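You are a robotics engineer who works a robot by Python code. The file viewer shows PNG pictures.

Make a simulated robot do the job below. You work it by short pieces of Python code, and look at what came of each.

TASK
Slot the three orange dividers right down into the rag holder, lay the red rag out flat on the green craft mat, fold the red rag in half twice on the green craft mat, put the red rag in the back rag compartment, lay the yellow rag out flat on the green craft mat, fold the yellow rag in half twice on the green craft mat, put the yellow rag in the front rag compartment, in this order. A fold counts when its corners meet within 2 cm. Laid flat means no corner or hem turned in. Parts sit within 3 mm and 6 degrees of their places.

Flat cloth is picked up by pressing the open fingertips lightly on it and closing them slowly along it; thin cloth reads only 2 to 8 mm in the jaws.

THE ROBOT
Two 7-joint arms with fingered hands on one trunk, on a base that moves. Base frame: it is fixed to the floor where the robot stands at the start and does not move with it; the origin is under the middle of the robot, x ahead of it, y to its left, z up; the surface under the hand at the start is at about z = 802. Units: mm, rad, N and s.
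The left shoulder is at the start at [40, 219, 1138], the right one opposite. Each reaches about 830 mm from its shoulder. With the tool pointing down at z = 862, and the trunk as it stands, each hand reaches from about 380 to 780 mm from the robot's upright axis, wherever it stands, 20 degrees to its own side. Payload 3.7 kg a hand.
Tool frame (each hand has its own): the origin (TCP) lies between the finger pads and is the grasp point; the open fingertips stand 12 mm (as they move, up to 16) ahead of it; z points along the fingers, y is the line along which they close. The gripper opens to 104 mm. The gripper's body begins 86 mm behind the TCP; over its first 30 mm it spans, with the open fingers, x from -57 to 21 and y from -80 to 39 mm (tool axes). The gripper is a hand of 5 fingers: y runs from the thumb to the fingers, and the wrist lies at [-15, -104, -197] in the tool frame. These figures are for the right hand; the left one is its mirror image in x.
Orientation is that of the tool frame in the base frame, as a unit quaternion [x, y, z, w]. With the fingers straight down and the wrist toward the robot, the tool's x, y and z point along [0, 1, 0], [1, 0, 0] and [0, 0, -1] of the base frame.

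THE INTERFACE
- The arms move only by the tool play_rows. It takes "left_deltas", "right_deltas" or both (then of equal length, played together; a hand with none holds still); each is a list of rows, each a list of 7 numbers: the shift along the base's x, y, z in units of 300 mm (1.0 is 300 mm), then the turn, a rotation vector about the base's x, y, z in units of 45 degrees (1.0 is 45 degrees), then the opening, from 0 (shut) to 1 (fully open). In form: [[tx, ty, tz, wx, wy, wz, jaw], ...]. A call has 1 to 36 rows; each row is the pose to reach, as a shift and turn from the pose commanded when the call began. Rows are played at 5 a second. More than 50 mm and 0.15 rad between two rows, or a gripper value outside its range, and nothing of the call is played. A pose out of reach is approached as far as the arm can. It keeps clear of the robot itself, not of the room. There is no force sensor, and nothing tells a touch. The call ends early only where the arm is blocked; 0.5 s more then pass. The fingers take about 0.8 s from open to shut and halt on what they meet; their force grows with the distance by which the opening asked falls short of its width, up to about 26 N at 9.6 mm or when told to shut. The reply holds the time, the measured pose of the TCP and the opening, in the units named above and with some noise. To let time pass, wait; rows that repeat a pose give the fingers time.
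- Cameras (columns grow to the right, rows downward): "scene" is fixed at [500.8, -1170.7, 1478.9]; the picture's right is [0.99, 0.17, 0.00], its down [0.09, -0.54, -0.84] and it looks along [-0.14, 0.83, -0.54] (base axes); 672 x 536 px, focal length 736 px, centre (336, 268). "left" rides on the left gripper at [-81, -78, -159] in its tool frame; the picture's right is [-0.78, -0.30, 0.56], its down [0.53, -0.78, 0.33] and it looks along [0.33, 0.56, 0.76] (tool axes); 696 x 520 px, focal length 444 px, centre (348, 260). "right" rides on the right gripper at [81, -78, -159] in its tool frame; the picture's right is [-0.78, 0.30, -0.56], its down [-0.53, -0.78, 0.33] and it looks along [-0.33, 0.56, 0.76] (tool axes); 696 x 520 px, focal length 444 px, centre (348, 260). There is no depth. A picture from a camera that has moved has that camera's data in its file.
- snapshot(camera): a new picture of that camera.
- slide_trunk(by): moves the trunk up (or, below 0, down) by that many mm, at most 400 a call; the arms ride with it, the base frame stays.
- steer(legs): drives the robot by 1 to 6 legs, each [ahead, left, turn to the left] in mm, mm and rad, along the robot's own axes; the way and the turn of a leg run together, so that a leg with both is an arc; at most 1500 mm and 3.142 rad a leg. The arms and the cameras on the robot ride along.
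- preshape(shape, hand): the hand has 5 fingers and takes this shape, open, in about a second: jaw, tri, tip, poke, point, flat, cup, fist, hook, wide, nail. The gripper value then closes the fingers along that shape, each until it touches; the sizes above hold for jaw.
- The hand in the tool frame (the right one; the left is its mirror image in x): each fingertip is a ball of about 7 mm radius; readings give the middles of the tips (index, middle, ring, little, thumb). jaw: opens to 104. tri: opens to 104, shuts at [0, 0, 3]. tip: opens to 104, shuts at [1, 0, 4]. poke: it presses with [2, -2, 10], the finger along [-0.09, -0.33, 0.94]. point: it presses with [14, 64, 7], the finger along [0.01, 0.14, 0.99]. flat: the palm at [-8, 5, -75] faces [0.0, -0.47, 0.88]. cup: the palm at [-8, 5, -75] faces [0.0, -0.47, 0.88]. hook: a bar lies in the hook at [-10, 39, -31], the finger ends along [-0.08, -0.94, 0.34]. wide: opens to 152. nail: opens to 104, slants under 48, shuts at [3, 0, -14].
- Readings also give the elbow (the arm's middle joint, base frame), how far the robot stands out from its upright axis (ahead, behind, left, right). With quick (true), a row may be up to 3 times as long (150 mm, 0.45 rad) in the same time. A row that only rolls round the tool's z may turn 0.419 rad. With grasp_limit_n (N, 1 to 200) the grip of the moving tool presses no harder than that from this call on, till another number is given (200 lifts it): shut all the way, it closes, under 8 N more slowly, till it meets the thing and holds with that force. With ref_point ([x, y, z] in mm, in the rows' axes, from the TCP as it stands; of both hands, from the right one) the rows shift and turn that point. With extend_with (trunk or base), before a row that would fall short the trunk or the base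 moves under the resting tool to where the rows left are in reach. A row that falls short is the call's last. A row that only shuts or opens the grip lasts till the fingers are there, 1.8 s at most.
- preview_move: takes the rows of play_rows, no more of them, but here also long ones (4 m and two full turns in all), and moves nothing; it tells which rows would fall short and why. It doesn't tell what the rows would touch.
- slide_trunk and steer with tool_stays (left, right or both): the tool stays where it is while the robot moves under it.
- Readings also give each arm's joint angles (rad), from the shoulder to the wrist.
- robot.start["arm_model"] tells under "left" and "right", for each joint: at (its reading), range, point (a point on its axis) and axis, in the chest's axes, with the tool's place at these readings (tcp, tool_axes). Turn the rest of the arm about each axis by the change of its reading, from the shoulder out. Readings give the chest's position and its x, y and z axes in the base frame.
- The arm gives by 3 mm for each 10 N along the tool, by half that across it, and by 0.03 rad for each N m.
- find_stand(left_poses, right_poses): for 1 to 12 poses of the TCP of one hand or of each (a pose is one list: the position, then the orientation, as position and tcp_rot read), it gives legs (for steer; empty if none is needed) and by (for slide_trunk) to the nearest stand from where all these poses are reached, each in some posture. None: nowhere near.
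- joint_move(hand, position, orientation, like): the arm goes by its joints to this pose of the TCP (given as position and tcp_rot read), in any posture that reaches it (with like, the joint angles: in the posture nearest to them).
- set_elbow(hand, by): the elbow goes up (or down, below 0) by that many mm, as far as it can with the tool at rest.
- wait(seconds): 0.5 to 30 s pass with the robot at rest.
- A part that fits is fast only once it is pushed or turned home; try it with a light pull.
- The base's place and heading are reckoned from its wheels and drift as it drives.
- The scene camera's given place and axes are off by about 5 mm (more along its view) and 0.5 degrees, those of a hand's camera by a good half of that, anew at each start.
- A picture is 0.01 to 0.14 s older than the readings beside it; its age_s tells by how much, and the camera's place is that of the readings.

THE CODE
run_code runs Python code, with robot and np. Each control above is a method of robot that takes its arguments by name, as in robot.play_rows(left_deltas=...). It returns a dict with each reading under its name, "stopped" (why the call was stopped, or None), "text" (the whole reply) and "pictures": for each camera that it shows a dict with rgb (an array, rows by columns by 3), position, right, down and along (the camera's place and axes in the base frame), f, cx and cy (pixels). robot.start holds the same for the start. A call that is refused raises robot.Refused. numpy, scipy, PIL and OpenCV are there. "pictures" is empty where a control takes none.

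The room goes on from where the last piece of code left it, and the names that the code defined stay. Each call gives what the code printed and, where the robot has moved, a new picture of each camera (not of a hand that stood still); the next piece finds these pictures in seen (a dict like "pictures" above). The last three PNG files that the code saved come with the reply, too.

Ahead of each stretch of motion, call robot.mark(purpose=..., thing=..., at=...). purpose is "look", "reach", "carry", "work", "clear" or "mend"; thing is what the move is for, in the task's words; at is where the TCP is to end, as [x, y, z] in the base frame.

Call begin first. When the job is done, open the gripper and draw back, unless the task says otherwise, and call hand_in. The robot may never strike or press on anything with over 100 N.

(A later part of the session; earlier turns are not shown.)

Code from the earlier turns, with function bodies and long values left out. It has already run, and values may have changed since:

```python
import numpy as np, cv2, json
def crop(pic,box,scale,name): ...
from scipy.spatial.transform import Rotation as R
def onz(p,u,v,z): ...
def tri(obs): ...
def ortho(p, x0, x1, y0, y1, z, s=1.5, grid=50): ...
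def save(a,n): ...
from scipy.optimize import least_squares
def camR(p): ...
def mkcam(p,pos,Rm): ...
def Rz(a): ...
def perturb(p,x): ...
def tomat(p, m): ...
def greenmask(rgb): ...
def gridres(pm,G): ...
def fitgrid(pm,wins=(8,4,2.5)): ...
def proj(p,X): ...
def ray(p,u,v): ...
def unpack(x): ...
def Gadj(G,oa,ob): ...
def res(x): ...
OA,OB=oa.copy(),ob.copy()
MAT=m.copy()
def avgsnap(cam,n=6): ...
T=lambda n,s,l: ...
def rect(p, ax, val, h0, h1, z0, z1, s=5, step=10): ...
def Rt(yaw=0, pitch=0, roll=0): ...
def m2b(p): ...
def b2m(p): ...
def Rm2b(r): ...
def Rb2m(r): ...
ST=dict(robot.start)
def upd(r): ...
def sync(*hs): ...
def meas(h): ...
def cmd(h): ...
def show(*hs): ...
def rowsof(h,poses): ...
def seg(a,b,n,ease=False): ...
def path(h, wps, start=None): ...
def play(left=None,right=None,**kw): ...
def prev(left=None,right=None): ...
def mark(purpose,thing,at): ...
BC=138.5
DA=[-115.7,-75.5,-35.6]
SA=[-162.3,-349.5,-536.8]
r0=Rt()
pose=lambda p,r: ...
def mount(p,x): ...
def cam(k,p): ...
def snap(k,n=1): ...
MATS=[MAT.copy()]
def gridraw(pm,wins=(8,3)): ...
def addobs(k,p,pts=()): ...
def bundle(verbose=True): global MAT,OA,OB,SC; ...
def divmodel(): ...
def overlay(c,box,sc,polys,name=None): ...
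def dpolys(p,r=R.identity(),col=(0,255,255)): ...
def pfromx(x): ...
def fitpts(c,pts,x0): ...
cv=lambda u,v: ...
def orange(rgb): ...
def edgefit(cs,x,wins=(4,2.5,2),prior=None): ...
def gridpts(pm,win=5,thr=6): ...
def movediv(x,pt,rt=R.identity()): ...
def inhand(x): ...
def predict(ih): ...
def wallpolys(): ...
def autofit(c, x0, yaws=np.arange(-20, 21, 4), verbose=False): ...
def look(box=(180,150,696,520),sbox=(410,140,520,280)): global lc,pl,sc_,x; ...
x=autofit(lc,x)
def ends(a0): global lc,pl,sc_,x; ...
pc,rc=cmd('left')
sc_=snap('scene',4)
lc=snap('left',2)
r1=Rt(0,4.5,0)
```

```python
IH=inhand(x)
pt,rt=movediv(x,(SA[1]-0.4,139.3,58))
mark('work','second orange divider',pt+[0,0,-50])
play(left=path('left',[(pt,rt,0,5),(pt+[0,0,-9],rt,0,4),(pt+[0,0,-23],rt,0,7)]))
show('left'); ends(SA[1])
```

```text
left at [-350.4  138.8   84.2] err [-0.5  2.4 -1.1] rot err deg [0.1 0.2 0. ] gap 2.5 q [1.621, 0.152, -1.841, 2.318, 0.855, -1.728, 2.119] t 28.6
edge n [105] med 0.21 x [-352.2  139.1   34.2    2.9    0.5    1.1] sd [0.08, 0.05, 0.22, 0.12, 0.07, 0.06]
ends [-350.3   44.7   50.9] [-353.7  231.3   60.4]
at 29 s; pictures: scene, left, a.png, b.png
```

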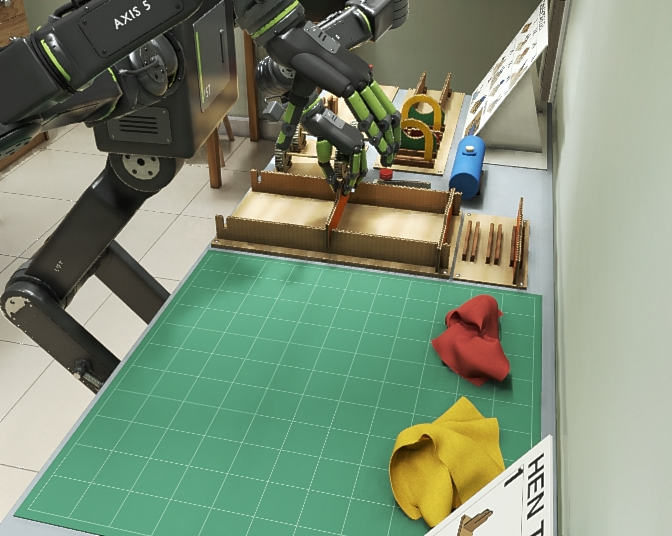

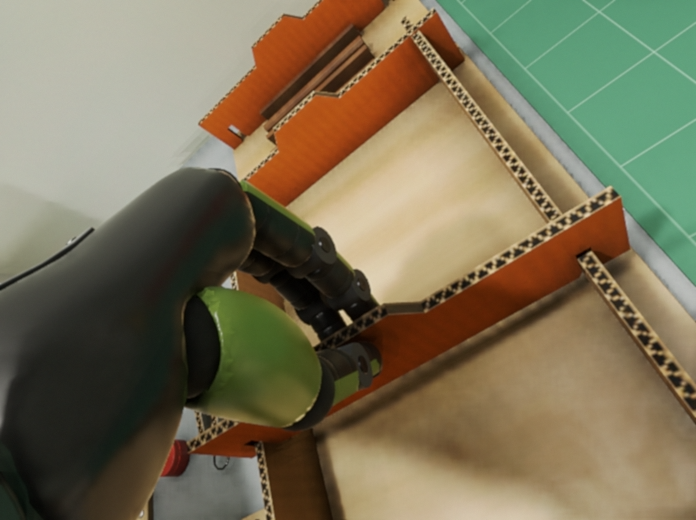

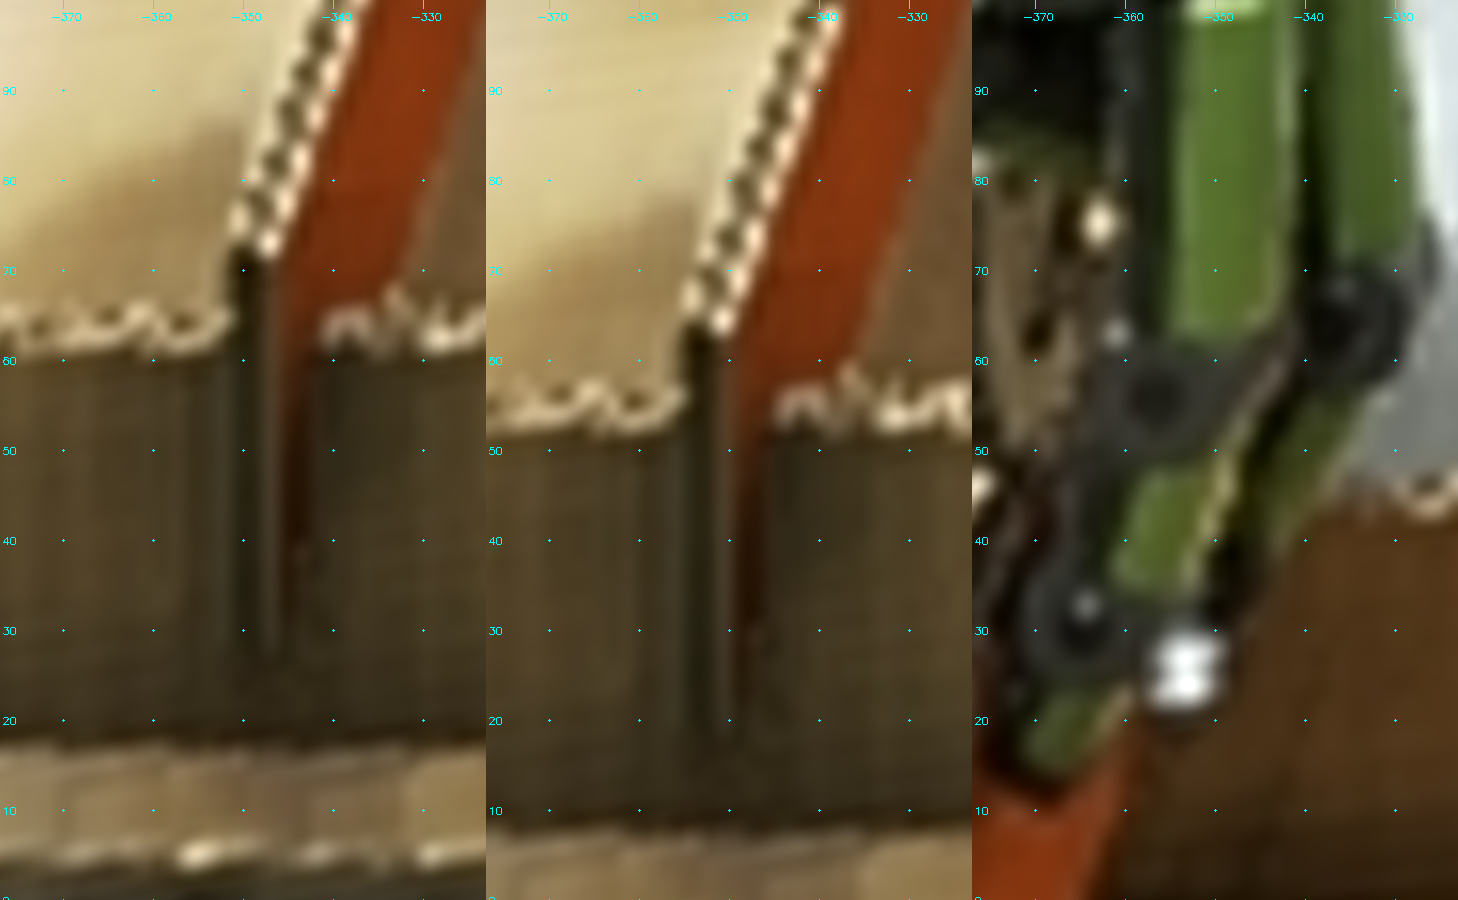

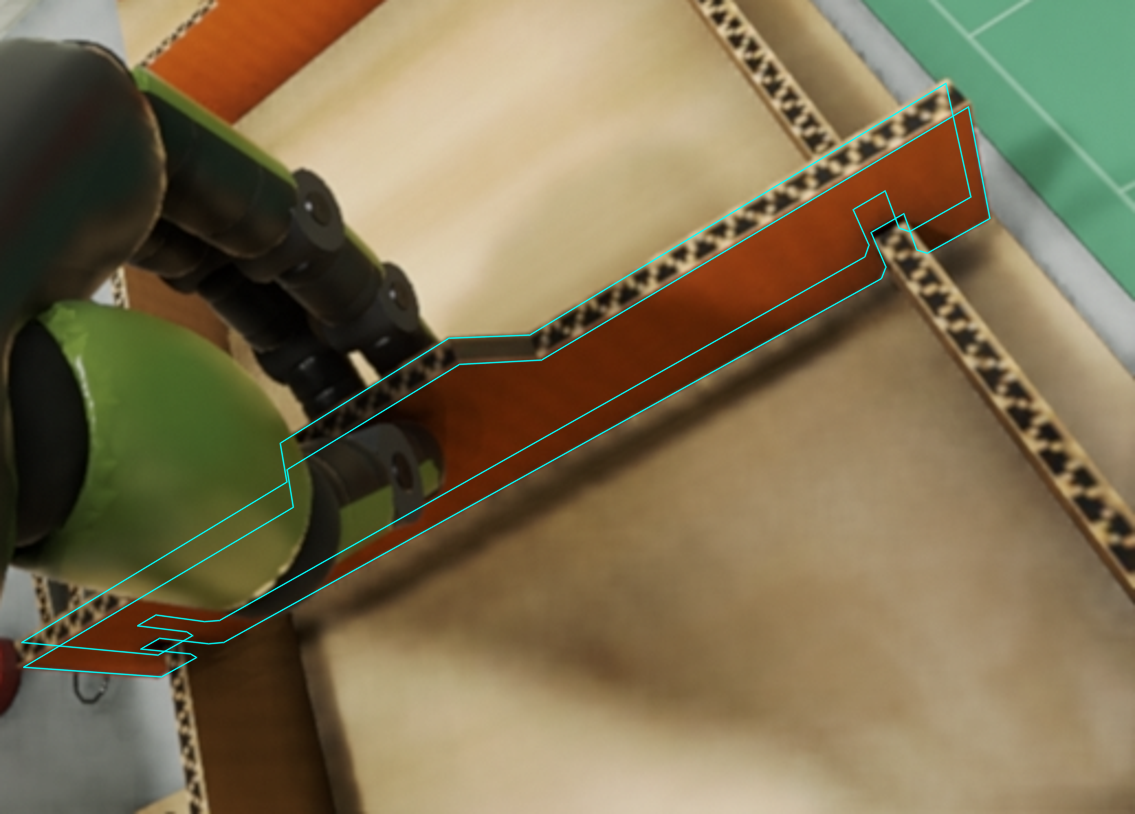

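```python
IH=inhand(x)
pt,rt=movediv(x,(SA[1]-0.8,139.0,32.5),R.from_rotvec(np.radians([1.0,0,0])))
mark('work','second orange divider',pt)
play(left=path('left',[(pt,rt,0,2,2)]))
show('left'); ends(SA[1])
```

```text
left at [-349.9  140.2   84.7] err [-1.4  2.1  1.1] rot err deg [0.1 0.  0.2] gap 2.5 q [1.618, 0.187, -1.854, 2.342, 0.806, -1.698, 2.119] t 29.3
edge n [105] med 0.22 x [-347.1  138.1   35.7    0.7   -0.1    0.7] sd [0.09, 0.06, 0.22, 0.12, 0.07, 0.06]
ends [-346.    44.5   56.1] [-348.3  231.2   58.3]
at 29 s; pictures: scene, left, a.png, b.png
```

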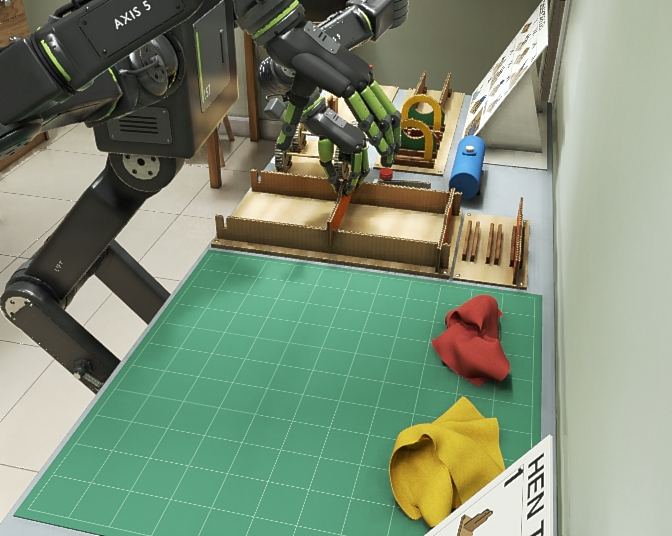

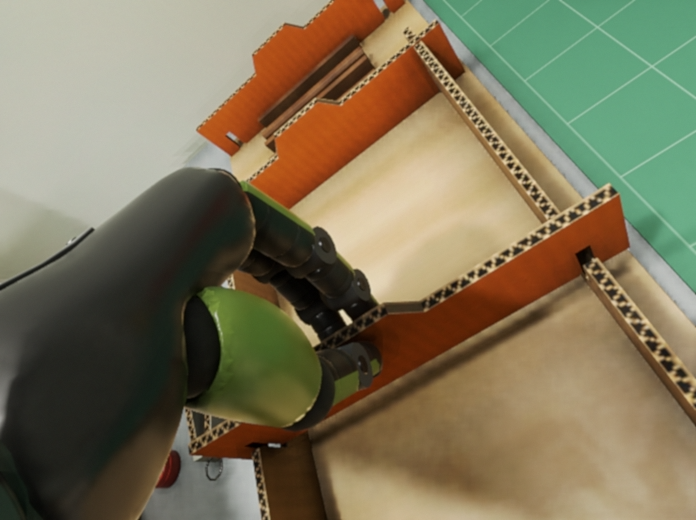

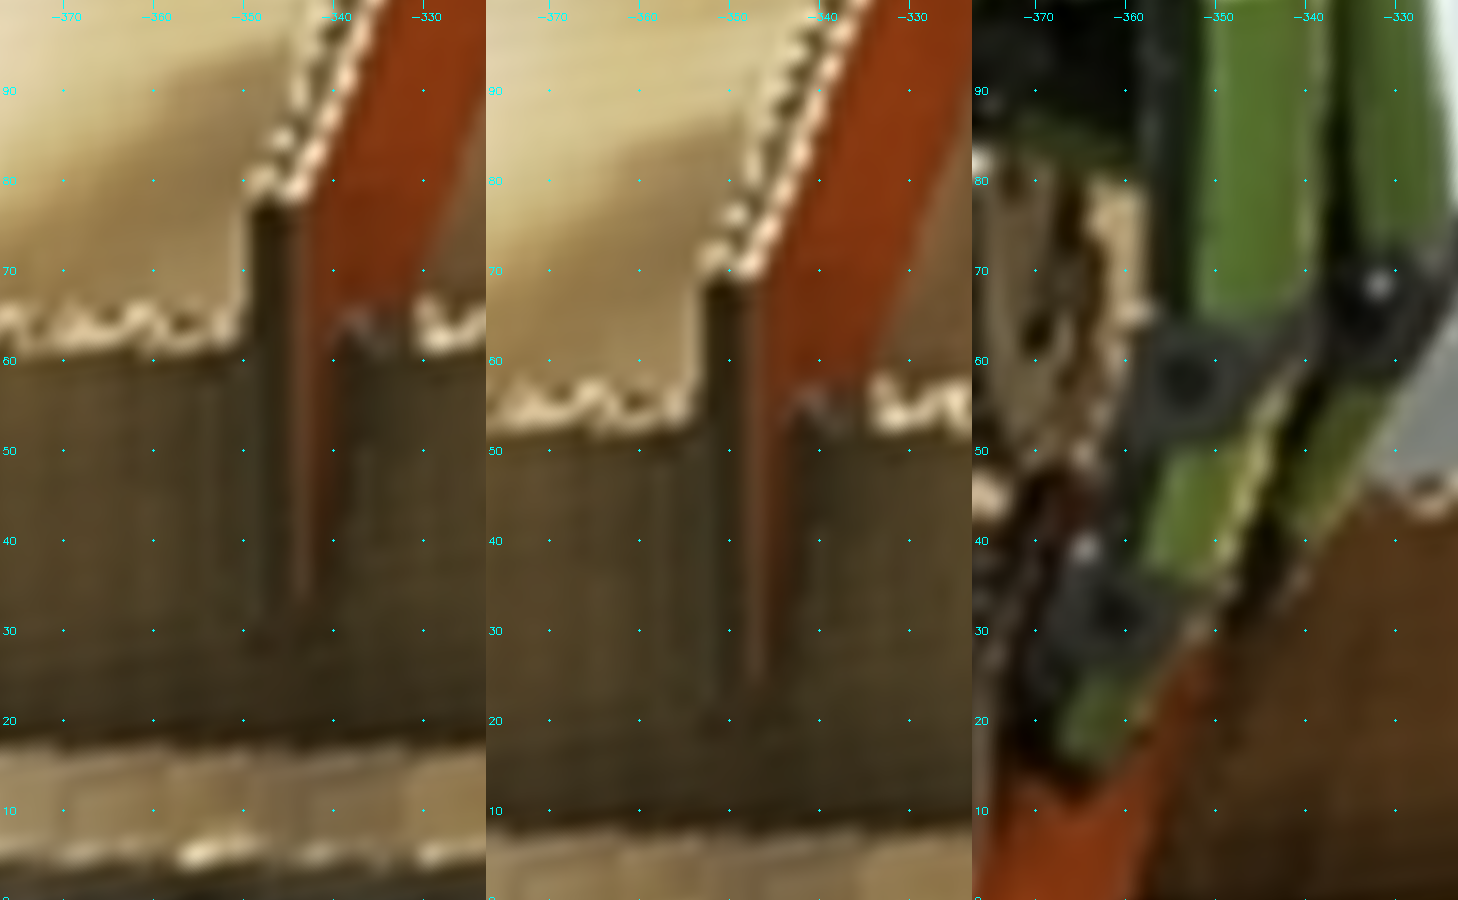

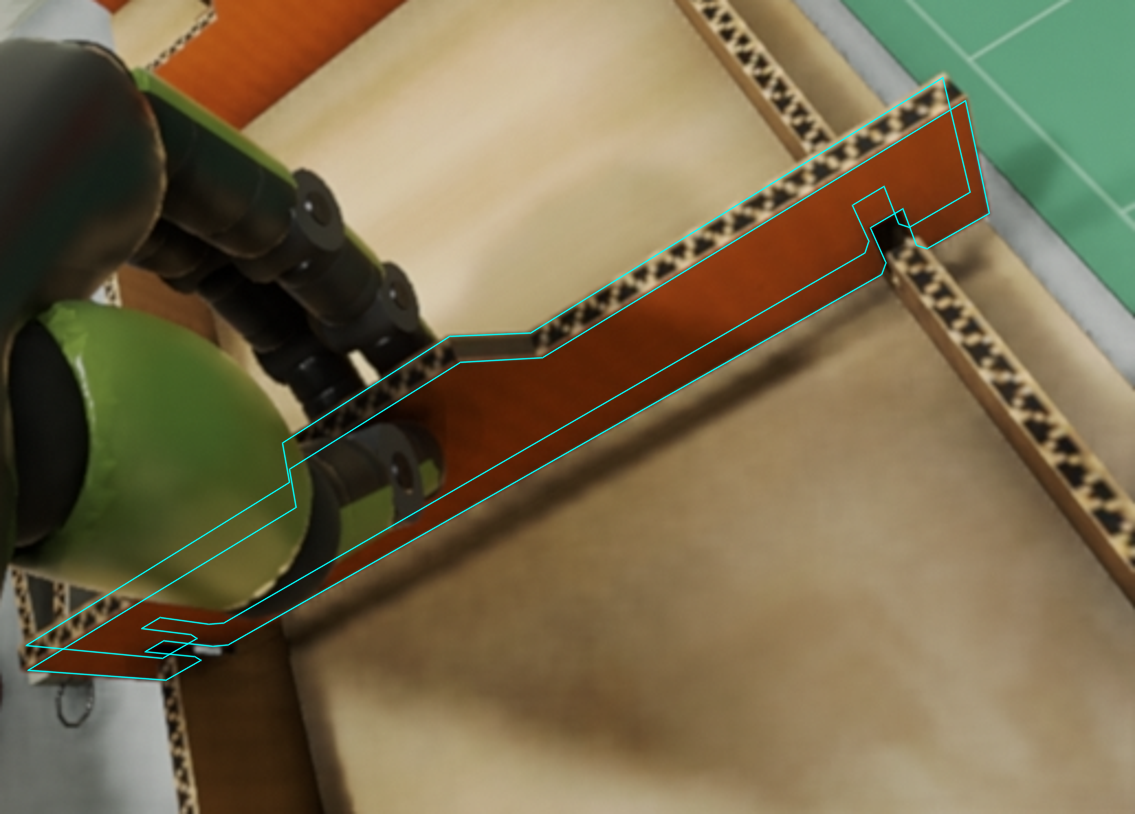

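```python
def refine(pm,sp=1.2,sr=3.0,wins=(8,3),verbose=True):
    p0=pm;x=np.zeros(6)
    for w in wins:
        G=gridpts(perturb(p0,x),w)
        if G is None or len(G[0])<6: print('no grid'); return p0
        Ga=Gadj(G,OA,OB)
        x=least_squares(lambda x:np.r_[gridres(perturb(p0,x),Ga)/0.15,x[:3]/sp,x[3:]/sr],x,loss='soft_l1').x
    if verbose: print('refine n',len(G[0]),'med',np.median(abs(gridres(perturb(p0,x),Ga))).round(2),x)
    return perturb(p0,x)
def ends(a0):
    global x,pl,lc,sc_
    pl=avgsnap('left',2); lc=refine(cam('left',pl)); sc_=snap('scene',4)
    x=autofit(lc,predict(IH)); p,r=pfromx(x)
    print('ends',p+r.apply([0,-93.4,21.5]),p+r.apply([0,93.4,21.5]))
    a0=round(a0/10)*10
    save(np.hstack([rect(sc_,1,b,a0-27,a0+27,0,100,9) for b in (27.7,42.3,249)]),'a.png')
    overlay(lc,(180,150,696,520),2.2,dpolys(p,r)+wallpolys(),'b.png')
ends(SA[1])
```

```text
refine n 45 med 0.03 [-1.1  0.4 -1.3  1.1 -1.4  0.4]
edge n [104] med 0.21 x [-347.9  138.7   34.6    0.7   -0.2    0.7] sd [0.09, 0.06, 0.23, 0.12, 0.07, 0.06]
ends [-346.8   45.1   54.9] [-349.2  231.8   57.2]
at 29 s; pictures: a.png, b.png
```

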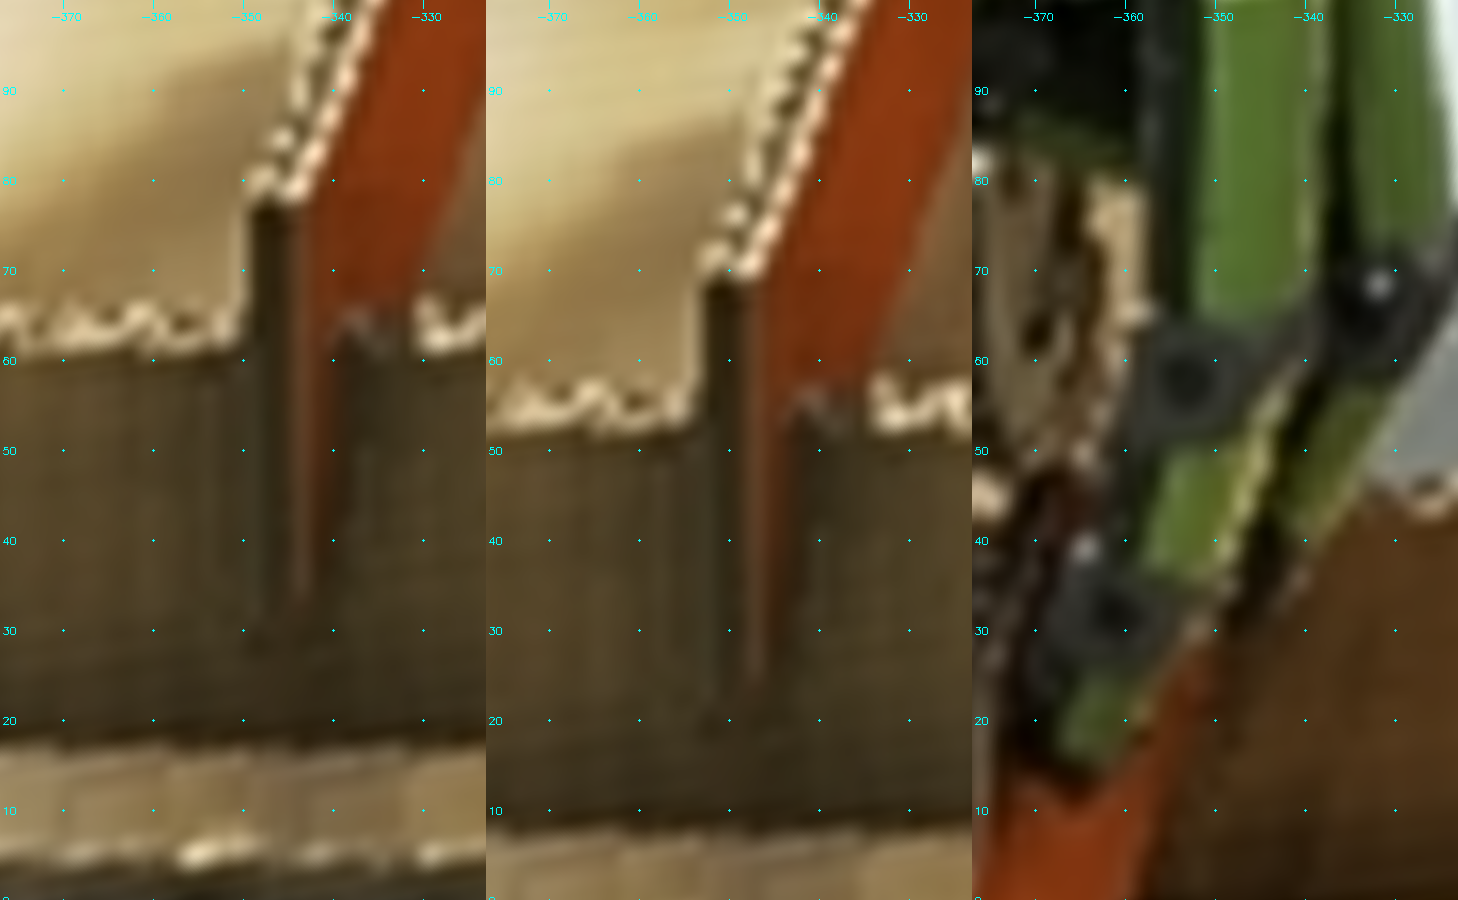

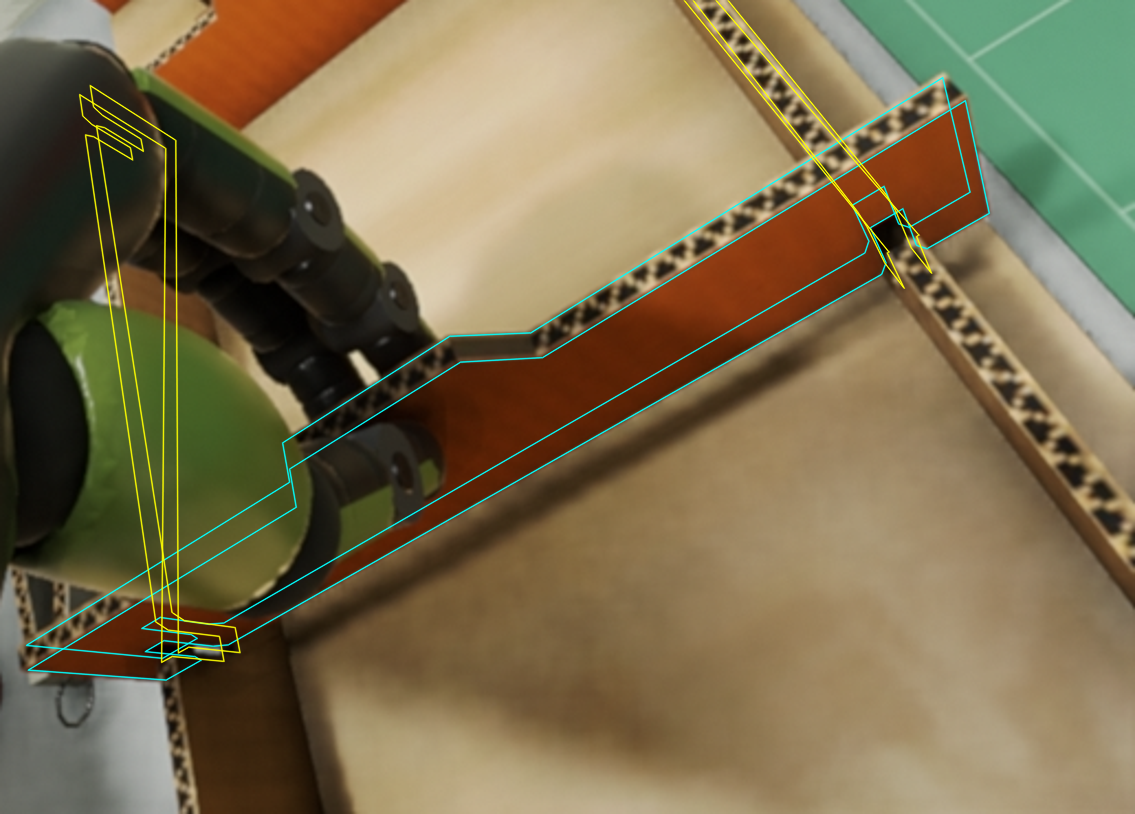

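```python
IH=inhand(x)
pt,rt=movediv(x,(SA[1]-0.5,138.8,33.5))
mark('work','second orange divider',pt+[0,0,-27])
play(left=path('left',[(pt,rt,0,2,2),(pt+[0,0,-10],rt,0,2.5)]))
show('left'); ends(SA[1])
```

```text
left at [-350.8  138.9   72.2] err [-0.5  0.2 -0.4] rot err deg [ 0.1 -0.1  0.2] gap 2.5 q [1.59, 0.197, -1.885, 2.347, 0.754, -1.677, 2.122] t 30.9
refine n 42 med 0.03 [-0.4 -0.1  0.4 -1.1 -2.   0.9]
edge n [101] med 0.33 x [-350.1  138.7   22.5   -0.4   -0.9   -0.2] sd [0.15, 0.08, 0.36, 0.17, 0.09, 0.09]
ends [-350.7   45.5   44.6] [-350.2  232.3   43.4]
at 31 s; pictures: scene, left, a.png, b.png
```

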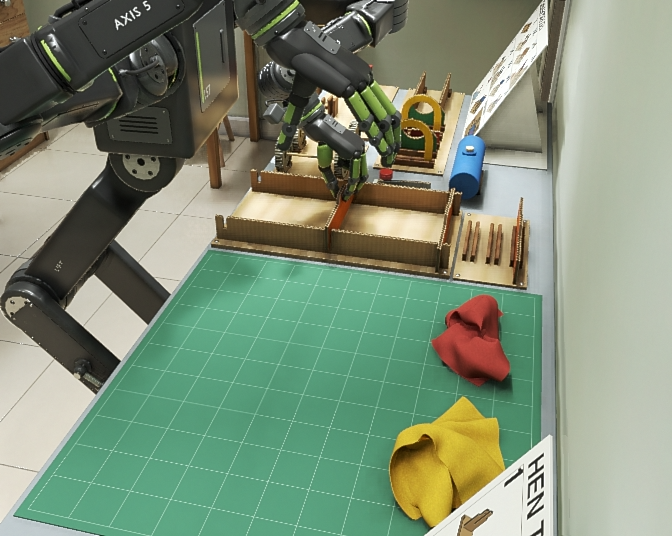

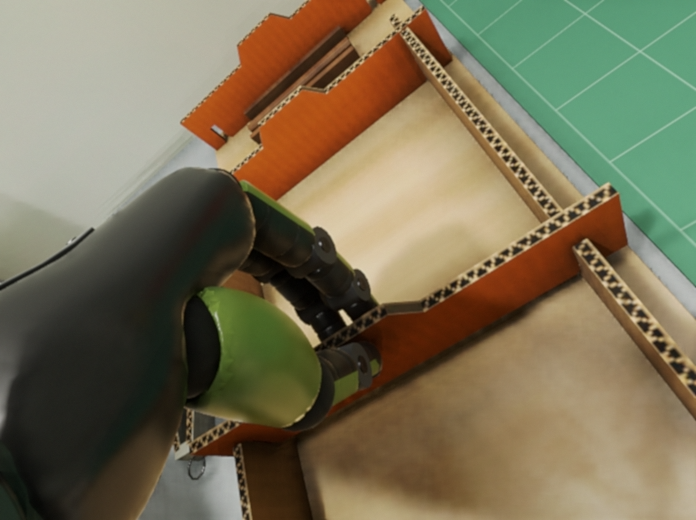

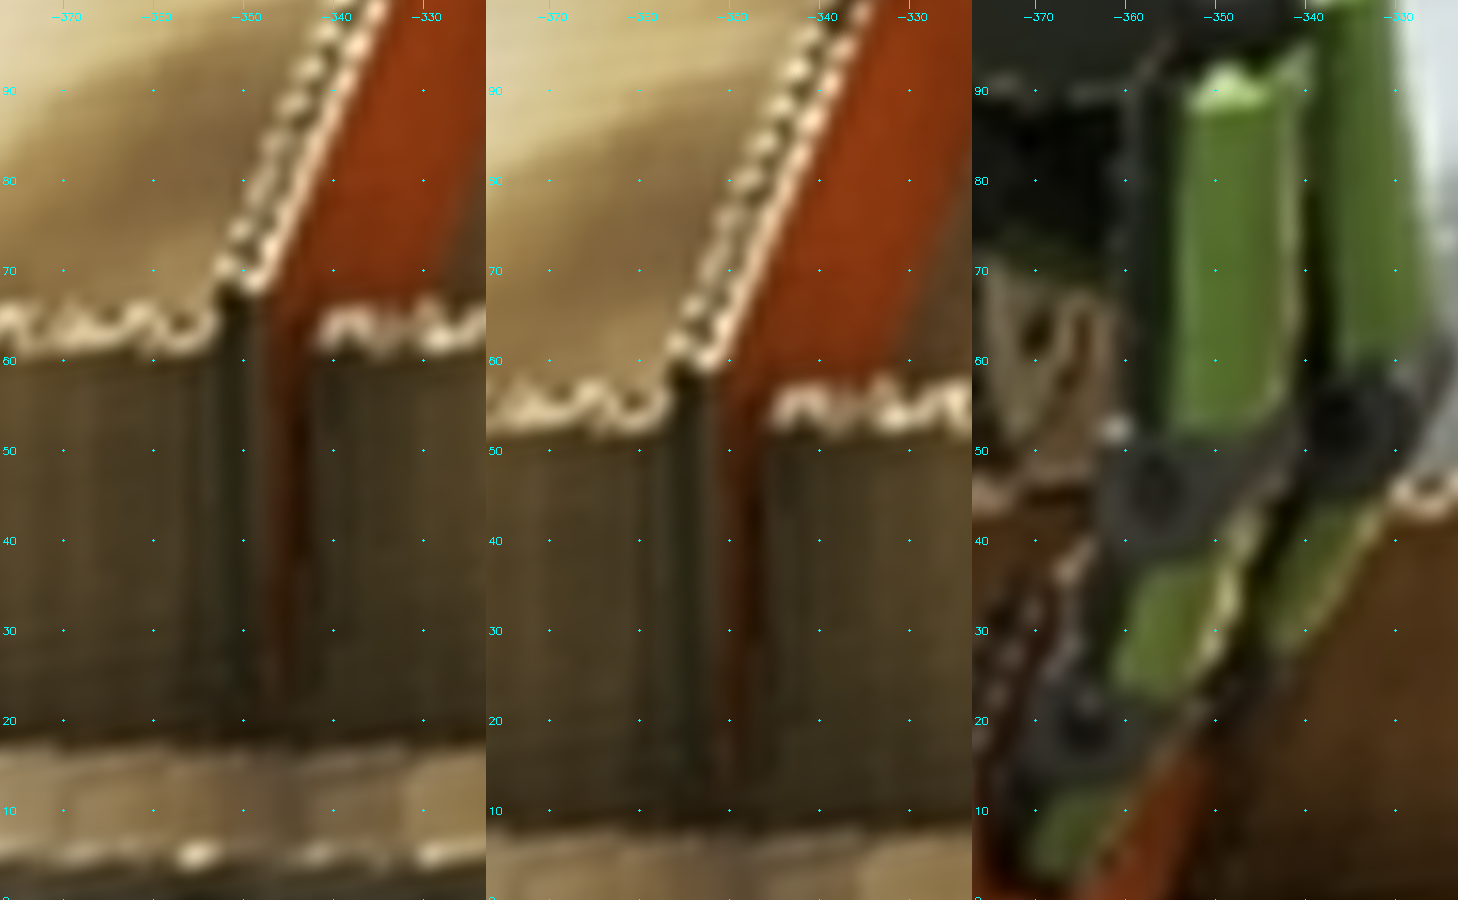

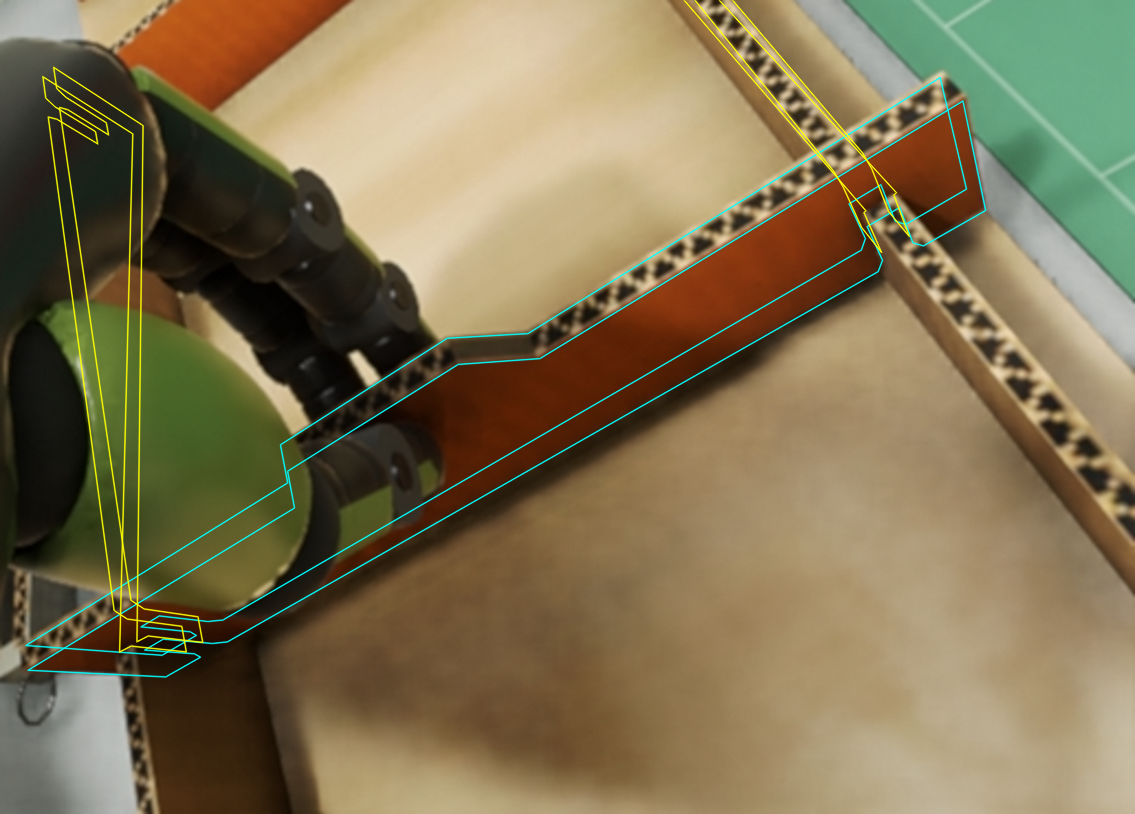

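```python
pc,rc=cmd('left')
play(left=path('left',[(pc+[0.4,0,-18.5],None,0,5)])); show('left')
sc_=snap('scene',3); a1=rect(sc_,1,27.7,-377,-323,0,100,7)
ztop=meas('left')[0][2]
if ztop<60:
    pc,rc=cmd('left')
    mark('clear','second orange divider',pc+[0,0,40])
    play(left=path('left',[(pc+[0,0,3],None,0.24,10),(pc+[0,0,36],None,0.24,18)]))
    mark('reach','third orange divider',(DA[2]+2,BC,56))
    play(left=path('left',[((SA[1]+40,BC,105),r0,0.24,40),((DA[2]-25,BC-1,100),r0,0.24,45),((DA[2]+2.5,BC-1.5,82),r0,0.24,16)]))
    show('left')
sc_=snap('scene',4)
save(np.hstack([a1]+[rect(sc_,1,b,-377,-323,0,100,7) for b in (27.7,249)]+[rect(sc_,1,138.5,-70,0,0,100,7)]),'a.png')
```

```text
left at [-349.5  140.1   56.4] err [0.5 1.4 2.3] rot err deg [-0.  -0.1  0.2] gap 2.7 q [1.555, 0.19, -1.939, 2.325, 0.689, -1.658, 2.138] t 32.2
left at [-35.2 139.4  81.7] err [-2.1  2.4 -0.3] rot err deg [-0.  -0.   0.2] gap 25.9 q [1.553, 0.052, -1.766, 1.045, 1.07, -1.044, 1.129] t 35.9
at 36 s; pictures: scene, left, a.png
```

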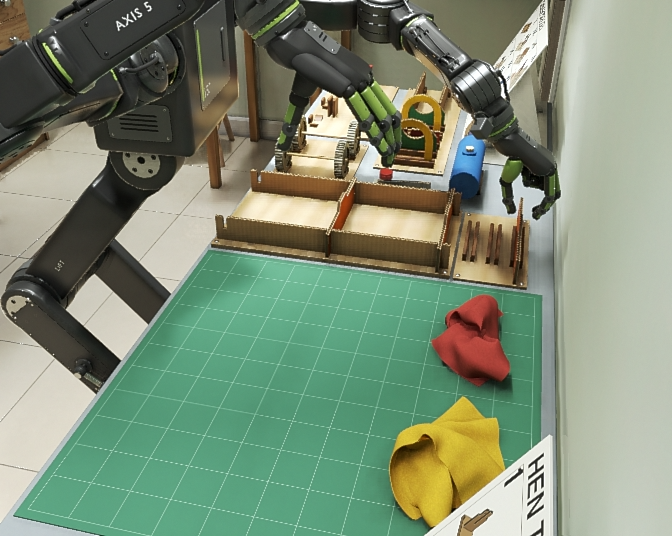

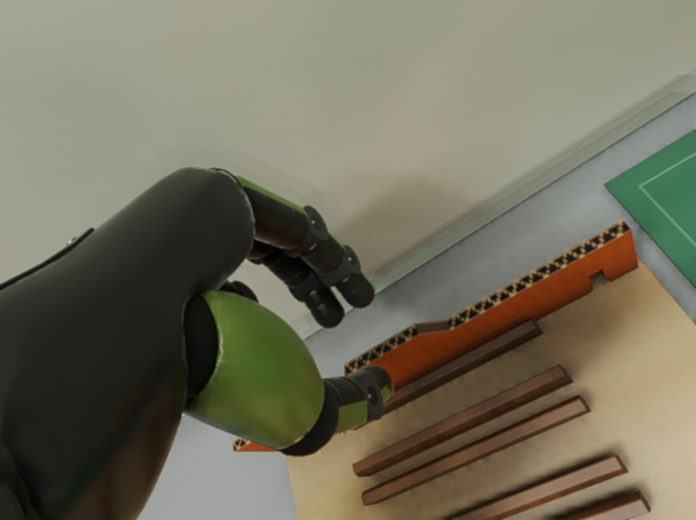

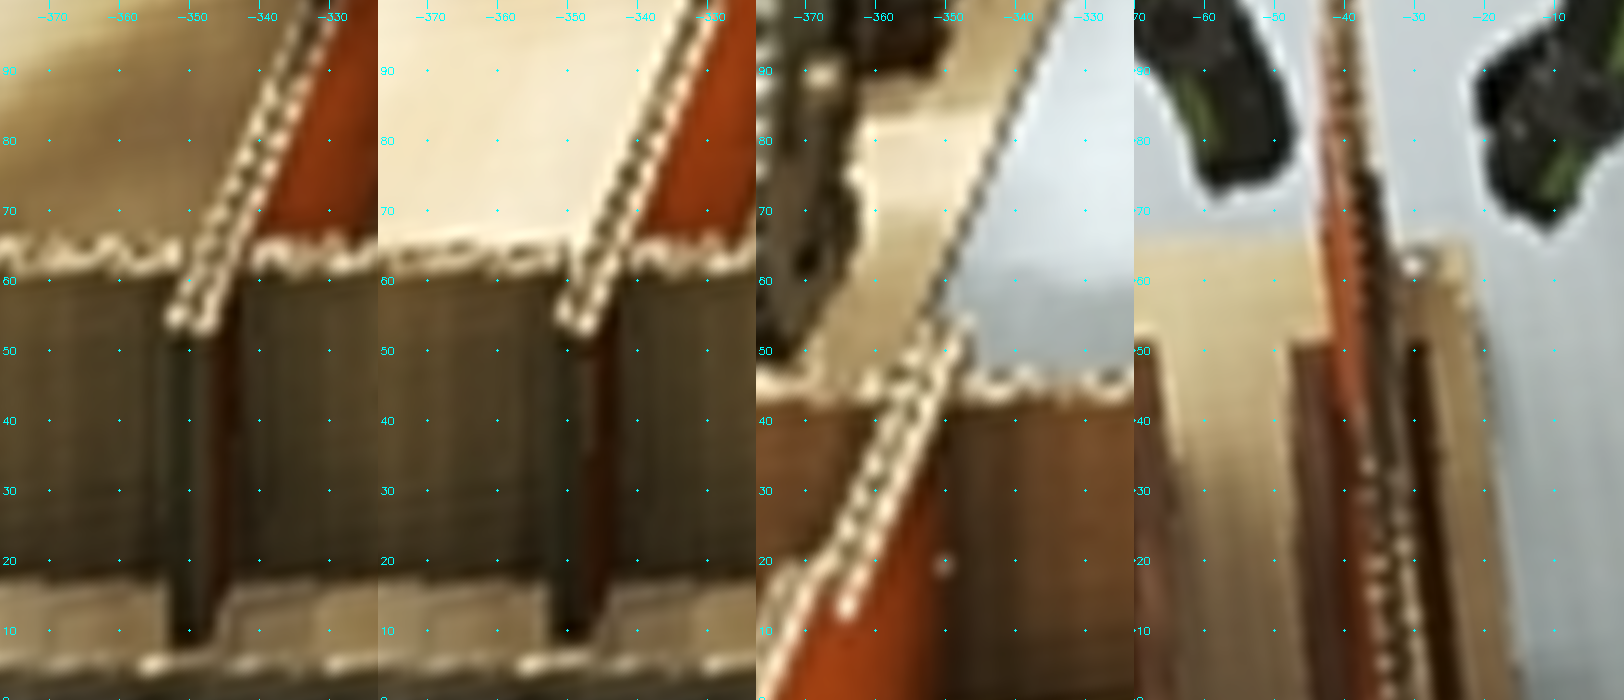

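```python
play(left=path('left',[((DA[2]+2.5,BC-2,55.5),r0,0.19,12)]))
play(left=path('left',[(None,None,0.0)]),grasp_limit_n=14)
show('left'); print(ST['left_fingertips'])
mark('carry','third orange divider',(-330,BC,150))
play(left=path('left',[((DA[2]+2,BC-2,80),r0,0,12),((DA[2]-5,BC-2,125),r0,0,25),((DA[2]-40,BC-2,148),r0,0,35),((-330,BC-2,150),r0,0,42)]))
show('left'); print(ST['left_fingertips'])
rb=b2m([*ST['robot x, y, heading'][:2],0]); print('robot in mat',rb)
def virt(h,poses,stand):
    # poses as they would lie relative to the robot from another stand (a,b,yaw deg)
    x_,y_,th=ST['robot x, y, heading']; rb=b2m([x_,y_,0]); d=R.from_rotvec([0,0,th-MAT[3]-np.radians(stand[2])])
    return [(np.r_[rb[:2],0]+d.apply(np.array(p,float)-[stand[0],stand[1],0]),d*r,j) for p,r,j in poses]
for stand in [(-800,-270,0)]:
    print(prev(left=virt('left',[((a,BC,z),r0,0) for a,z in [(-330,150),(-450,150),(SA[2],120),(SA[2],55),(SA[2],120),(-443,30),(-256,120),(-256,30)]],stand))[:600])
    print(prev(left=virt('left',[((a,b,z),r0,0) for a,b,z in [(-300,-120,100),(-145,-145,10),(-100,-120,10),(-300,-120,10),(-480,-120,10),(-480,-270,10),(-300,-270,350),(-300,-420,10)]],stand))[:600])
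```

```text
left at [-34.3 138.3  54.7] err [-1.2  1.8 -0.8] rot err deg [-0.   0.   0.2] gap 3.2 q [1.504, 0.038, -1.778, 1.012, 1.03, -1.009, 1.145] t 38.4
[[-8.4, 5.9, 3.5], [9.0, 7.2, 3.1], [24.2, -7.5, -60.4], [36.5, -7.8, -66.9], [-0.4, -9.1, 1.6]]
left at [-331.7  139.2  147. ] err [-1.7  2.7 -3. ] rot err deg [ 0.  -0.2  0.3] gap 2.0 q [1.768, 0.232, -1.705, 2.285, 1.063, -1.646, 2.002] t 41.7
[[-8.4, 5.9, 3.5], [9.0, 7.2, 3.1], [25.4, -4.5, -64.3], [36.7, -5.4, -71.0], [-0.4, -9.1, 1.6]]
robot in mat [-674.2  131.3 -803.4]
every row is in reach
left fingertips at the last pose, as now bent (base frame): [[551.0, 399.0, 829.0], [552.0, 417.0, 830.0], [540.0, 433.0, 898.0], [539.0, 445.0, 904.0], [536.0, 408.0, 831.0]]
left hand would fall short: row 5 (row 5: joint 4 at its end (1 is at the shoulder); short by 5.0 mm and 0.0 rad; another posture of the arm reaches the last pose; with extend_with the robot looks for a place from which the rows are in reach)
left fingertips at the last pose, as now bent (base frame): [[505.0, -159.0, 809.0], [506.0, -141.0, 810.0], [494.0, -125.0, 878.0], [493.0, -113.0, 884.0], [490.0, -150.0, 811.0]]
at 42 s; pictures: scene, left
```

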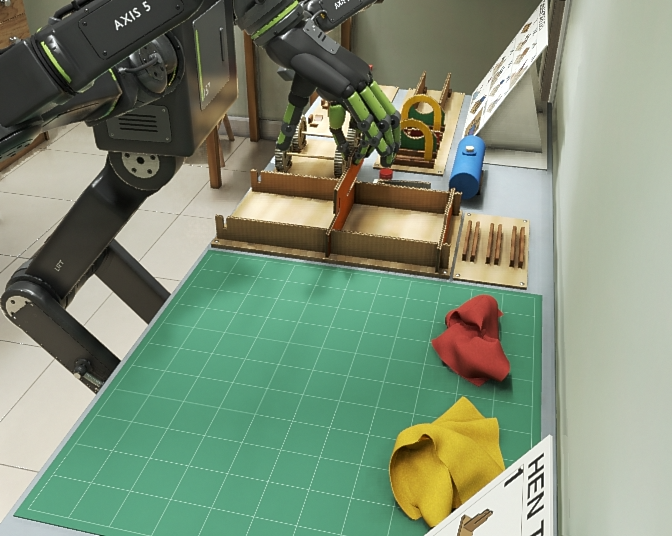

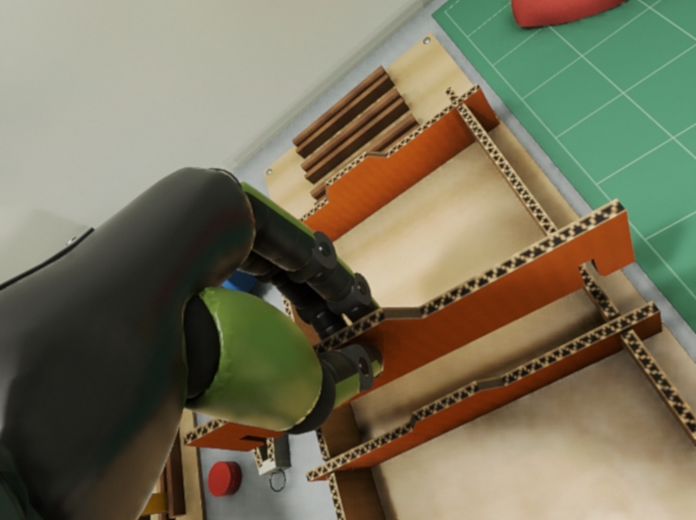

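```python
mark('carry','third orange divider',(-330,BC,150))
r=upd(robot.steer(legs=[[-155,-391,-0.068]],tool_stays='left'))
print(r['text']); sync()
print('robot in mat',b2m([*ST['robot x, y, heading'][:2],0])); show()
```

```text
clock: 50.6
left_position: [346.6, -14.1, 950.2]
left_tcp_rot: [0.736, 0.677, 0.001, -0.001]
left_finger_gap: 2.5
left_shape: tri
left_fingertips: [[-7.5, 6.2, 3.8], [8.1, 6.9, 3.9], [25.4, -4.5, -64.3], [36.7, -5.4, -71.0], [-0.4, -9.1, 1.6]]
left_joint angles: [1.817, 1.414, -1.831, 1.883, 1.271, -0.977, 0.569]
left_elbow: [-17.3, 145.4, 1155.4]
right_position: [172.6, -828.2, 1147.1]
right_tcp_rot: [0.736, 0.677, 0.0, -0.001]
right_finger_gap: 103.6
right_shape: jaw
right_fingertips: [[6.3, 57.2, 2.8], [-10.8, 59.2, 4.5], [-28.2, 58.6, -0.5], [-43.0, 56.7, -19.3], [-0.4, -58.6, 1.7]]
right_joint angles: [0.449, 1.737, 0.143, 1.941, 1.703, -1.463, 0.391]
right_elbow: [-180.6, -907.0, 1201.6]
trunk travel left (down, up): [-381.0, 90.0]
robot x, y, heading: [-167.4, -374.2, -0.081]
stands out: [532.0, 356.0, 594.0, 599.0]
chest position: [-167.9, -373.8, 1144.0]
chest axes: [[0.9965, -0.0833, -0.0006], [0.0833, 0.9965, 0.0], [0.0006, 0.0, 1.0]]
robot in mat [-814.2 -253.  -803.4]
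left at [-327.1  142.8  146.8] err [0. 0. 0.] rot err deg [0. 0. 0.] gap 2.5 q [1.817, 1.414, -1.831, 1.883, 1.271, -0.977, 0.569] t 50.6
right at [-442.8 -681.6  343.7] err [0. 0. 0.] rot err deg [0. 0. 0.] gap 103.6 q [0.449, 1.737, 0.143, 1.941, 1.703, -1.463, 0.391] t 50.6
at 51 s; pictures: scene, right, left
```

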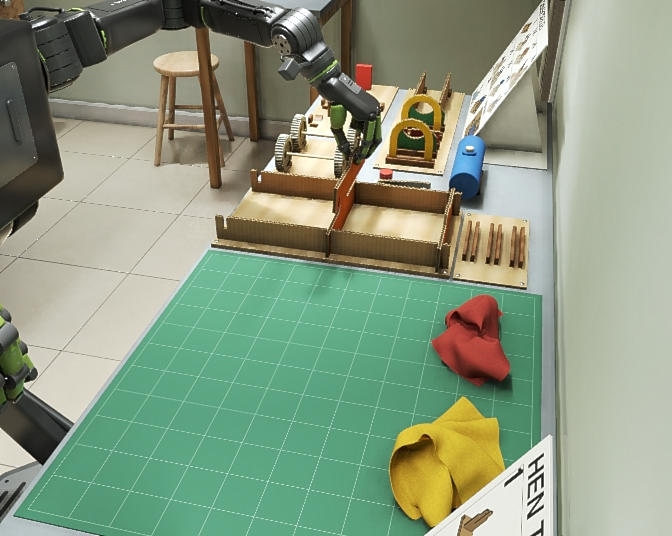

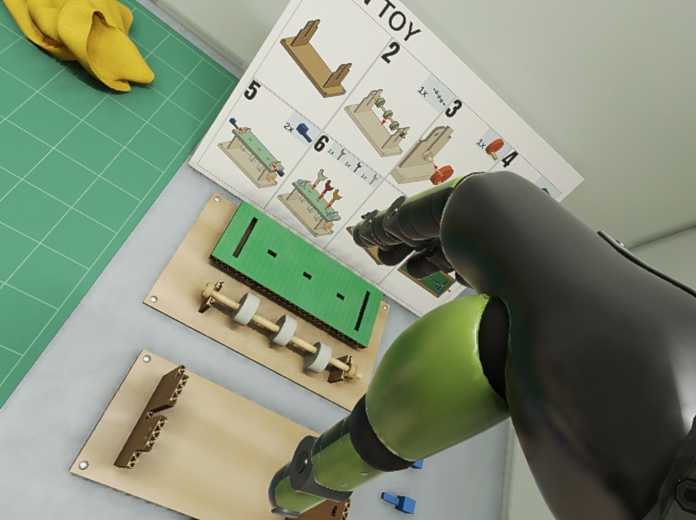

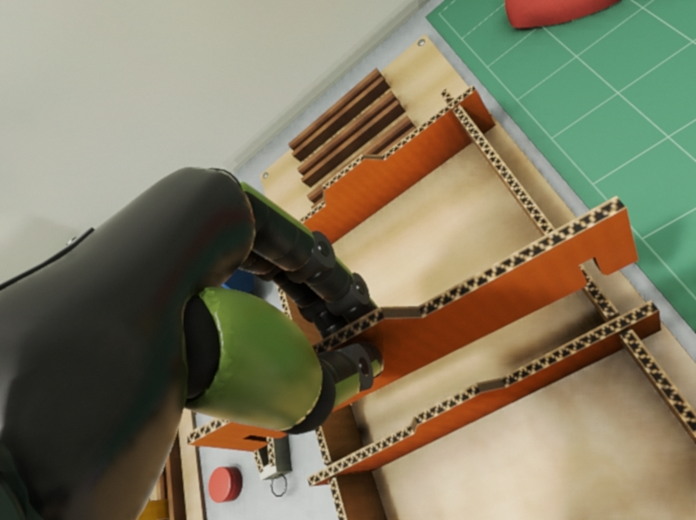

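```python
MATS.append(MAT.copy())
def gridraw(pm,wins=(14,8,3)):
    for w in wins:
        G=gridpts(pm,w)
        if G is None or len(G[0])<6: return None
        r=least_squares(lambda x:np.r_[gridres(perturb(pm,x),Gadj(G,OA,OB))/0.2,x[:3]/3,x[3:]/4],np.zeros(6),loss='soft_l1')
        pm=perturb(pm,r.x)
    e=gridres(pm,Gadj(G,OA,OB)); ok=abs(e)<0.5
    return [g[ok] for g in G]
pl=avgsnap('left',2); pr=avgsnap('right',2)
addobs('left',pl); addobs('right',pr); bundle(); show()
print('robot in mat',b2m([*ST['robot x, y, heading'][:2],0]))
lc=refine(cam('left',pl)); rc_=refine(cam('right',pr))
x=autofit(lc,predict(IH)); IH=inhand(x)
p,r=pfromx(x); WLIM=-600
overlay(lc,(180,0,696,520),2,dpolys(p,r)+wallpolys(),'b.png')
save(ortho(rc_,-600,60,-1000,-250,0,1.5),'a.png')
```

```text
obs left 68
obs right 168
MAT [ 667.  -176.5  803.2] -4.23 
MNT {'scene': [-0.6, -1.1, -3.2, -2.3, 6.7, -4.1], 'right': [0.2, 0.5, 1.4, 3.9, -2.9, 5.2], 'left': [-1.4, 0.3, 3.4, -0.6, -0.3, -2.4]} 
scale (np.float64(3.56), np.float64(-6.73)) last px [ 0.1  0.  -0.   0.8 -1.6  0.2] {'sh': [-148.7, 32.7, 7.1], 'sr': [-127.7, 32.7, 4.5], 'srf': [-128.0, 245.6, 5.6]}
left at [-331.5  138.3  147. ] err [0. 0. 0.] rot err deg [0. 0. 0.] gap 2.5 q [1.817, 1.414, -1.831, 1.883, 1.271, -0.977, 0.569] t 50.6
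right at [-445.  -686.4  343.9] err [0. 0. 0.] rot err deg [0. 0. 0.] gap 103.6 q [0.449, 1.737, 0.143, 1.941, 1.703, -1.463, 0.391] t 50.6
robot in mat [-817.6 -258.7 -803.2]
refine n 68 med 0.02 [-0.1 -0.1  0.3  0.5 -0.7 -0.5]
refine n 171 med 0.04 [-0.  -0.1 -0.2  1.2 -1.8  0.2]
edge n [96] med 0.22 x [-333.3  138.4   97.9    0.6    3.6   -2.5] sd [0.08, 0.06, 0.26, 0.12, 0.08, 0.06]
at 51 s; pictures: b.png, a.png
```

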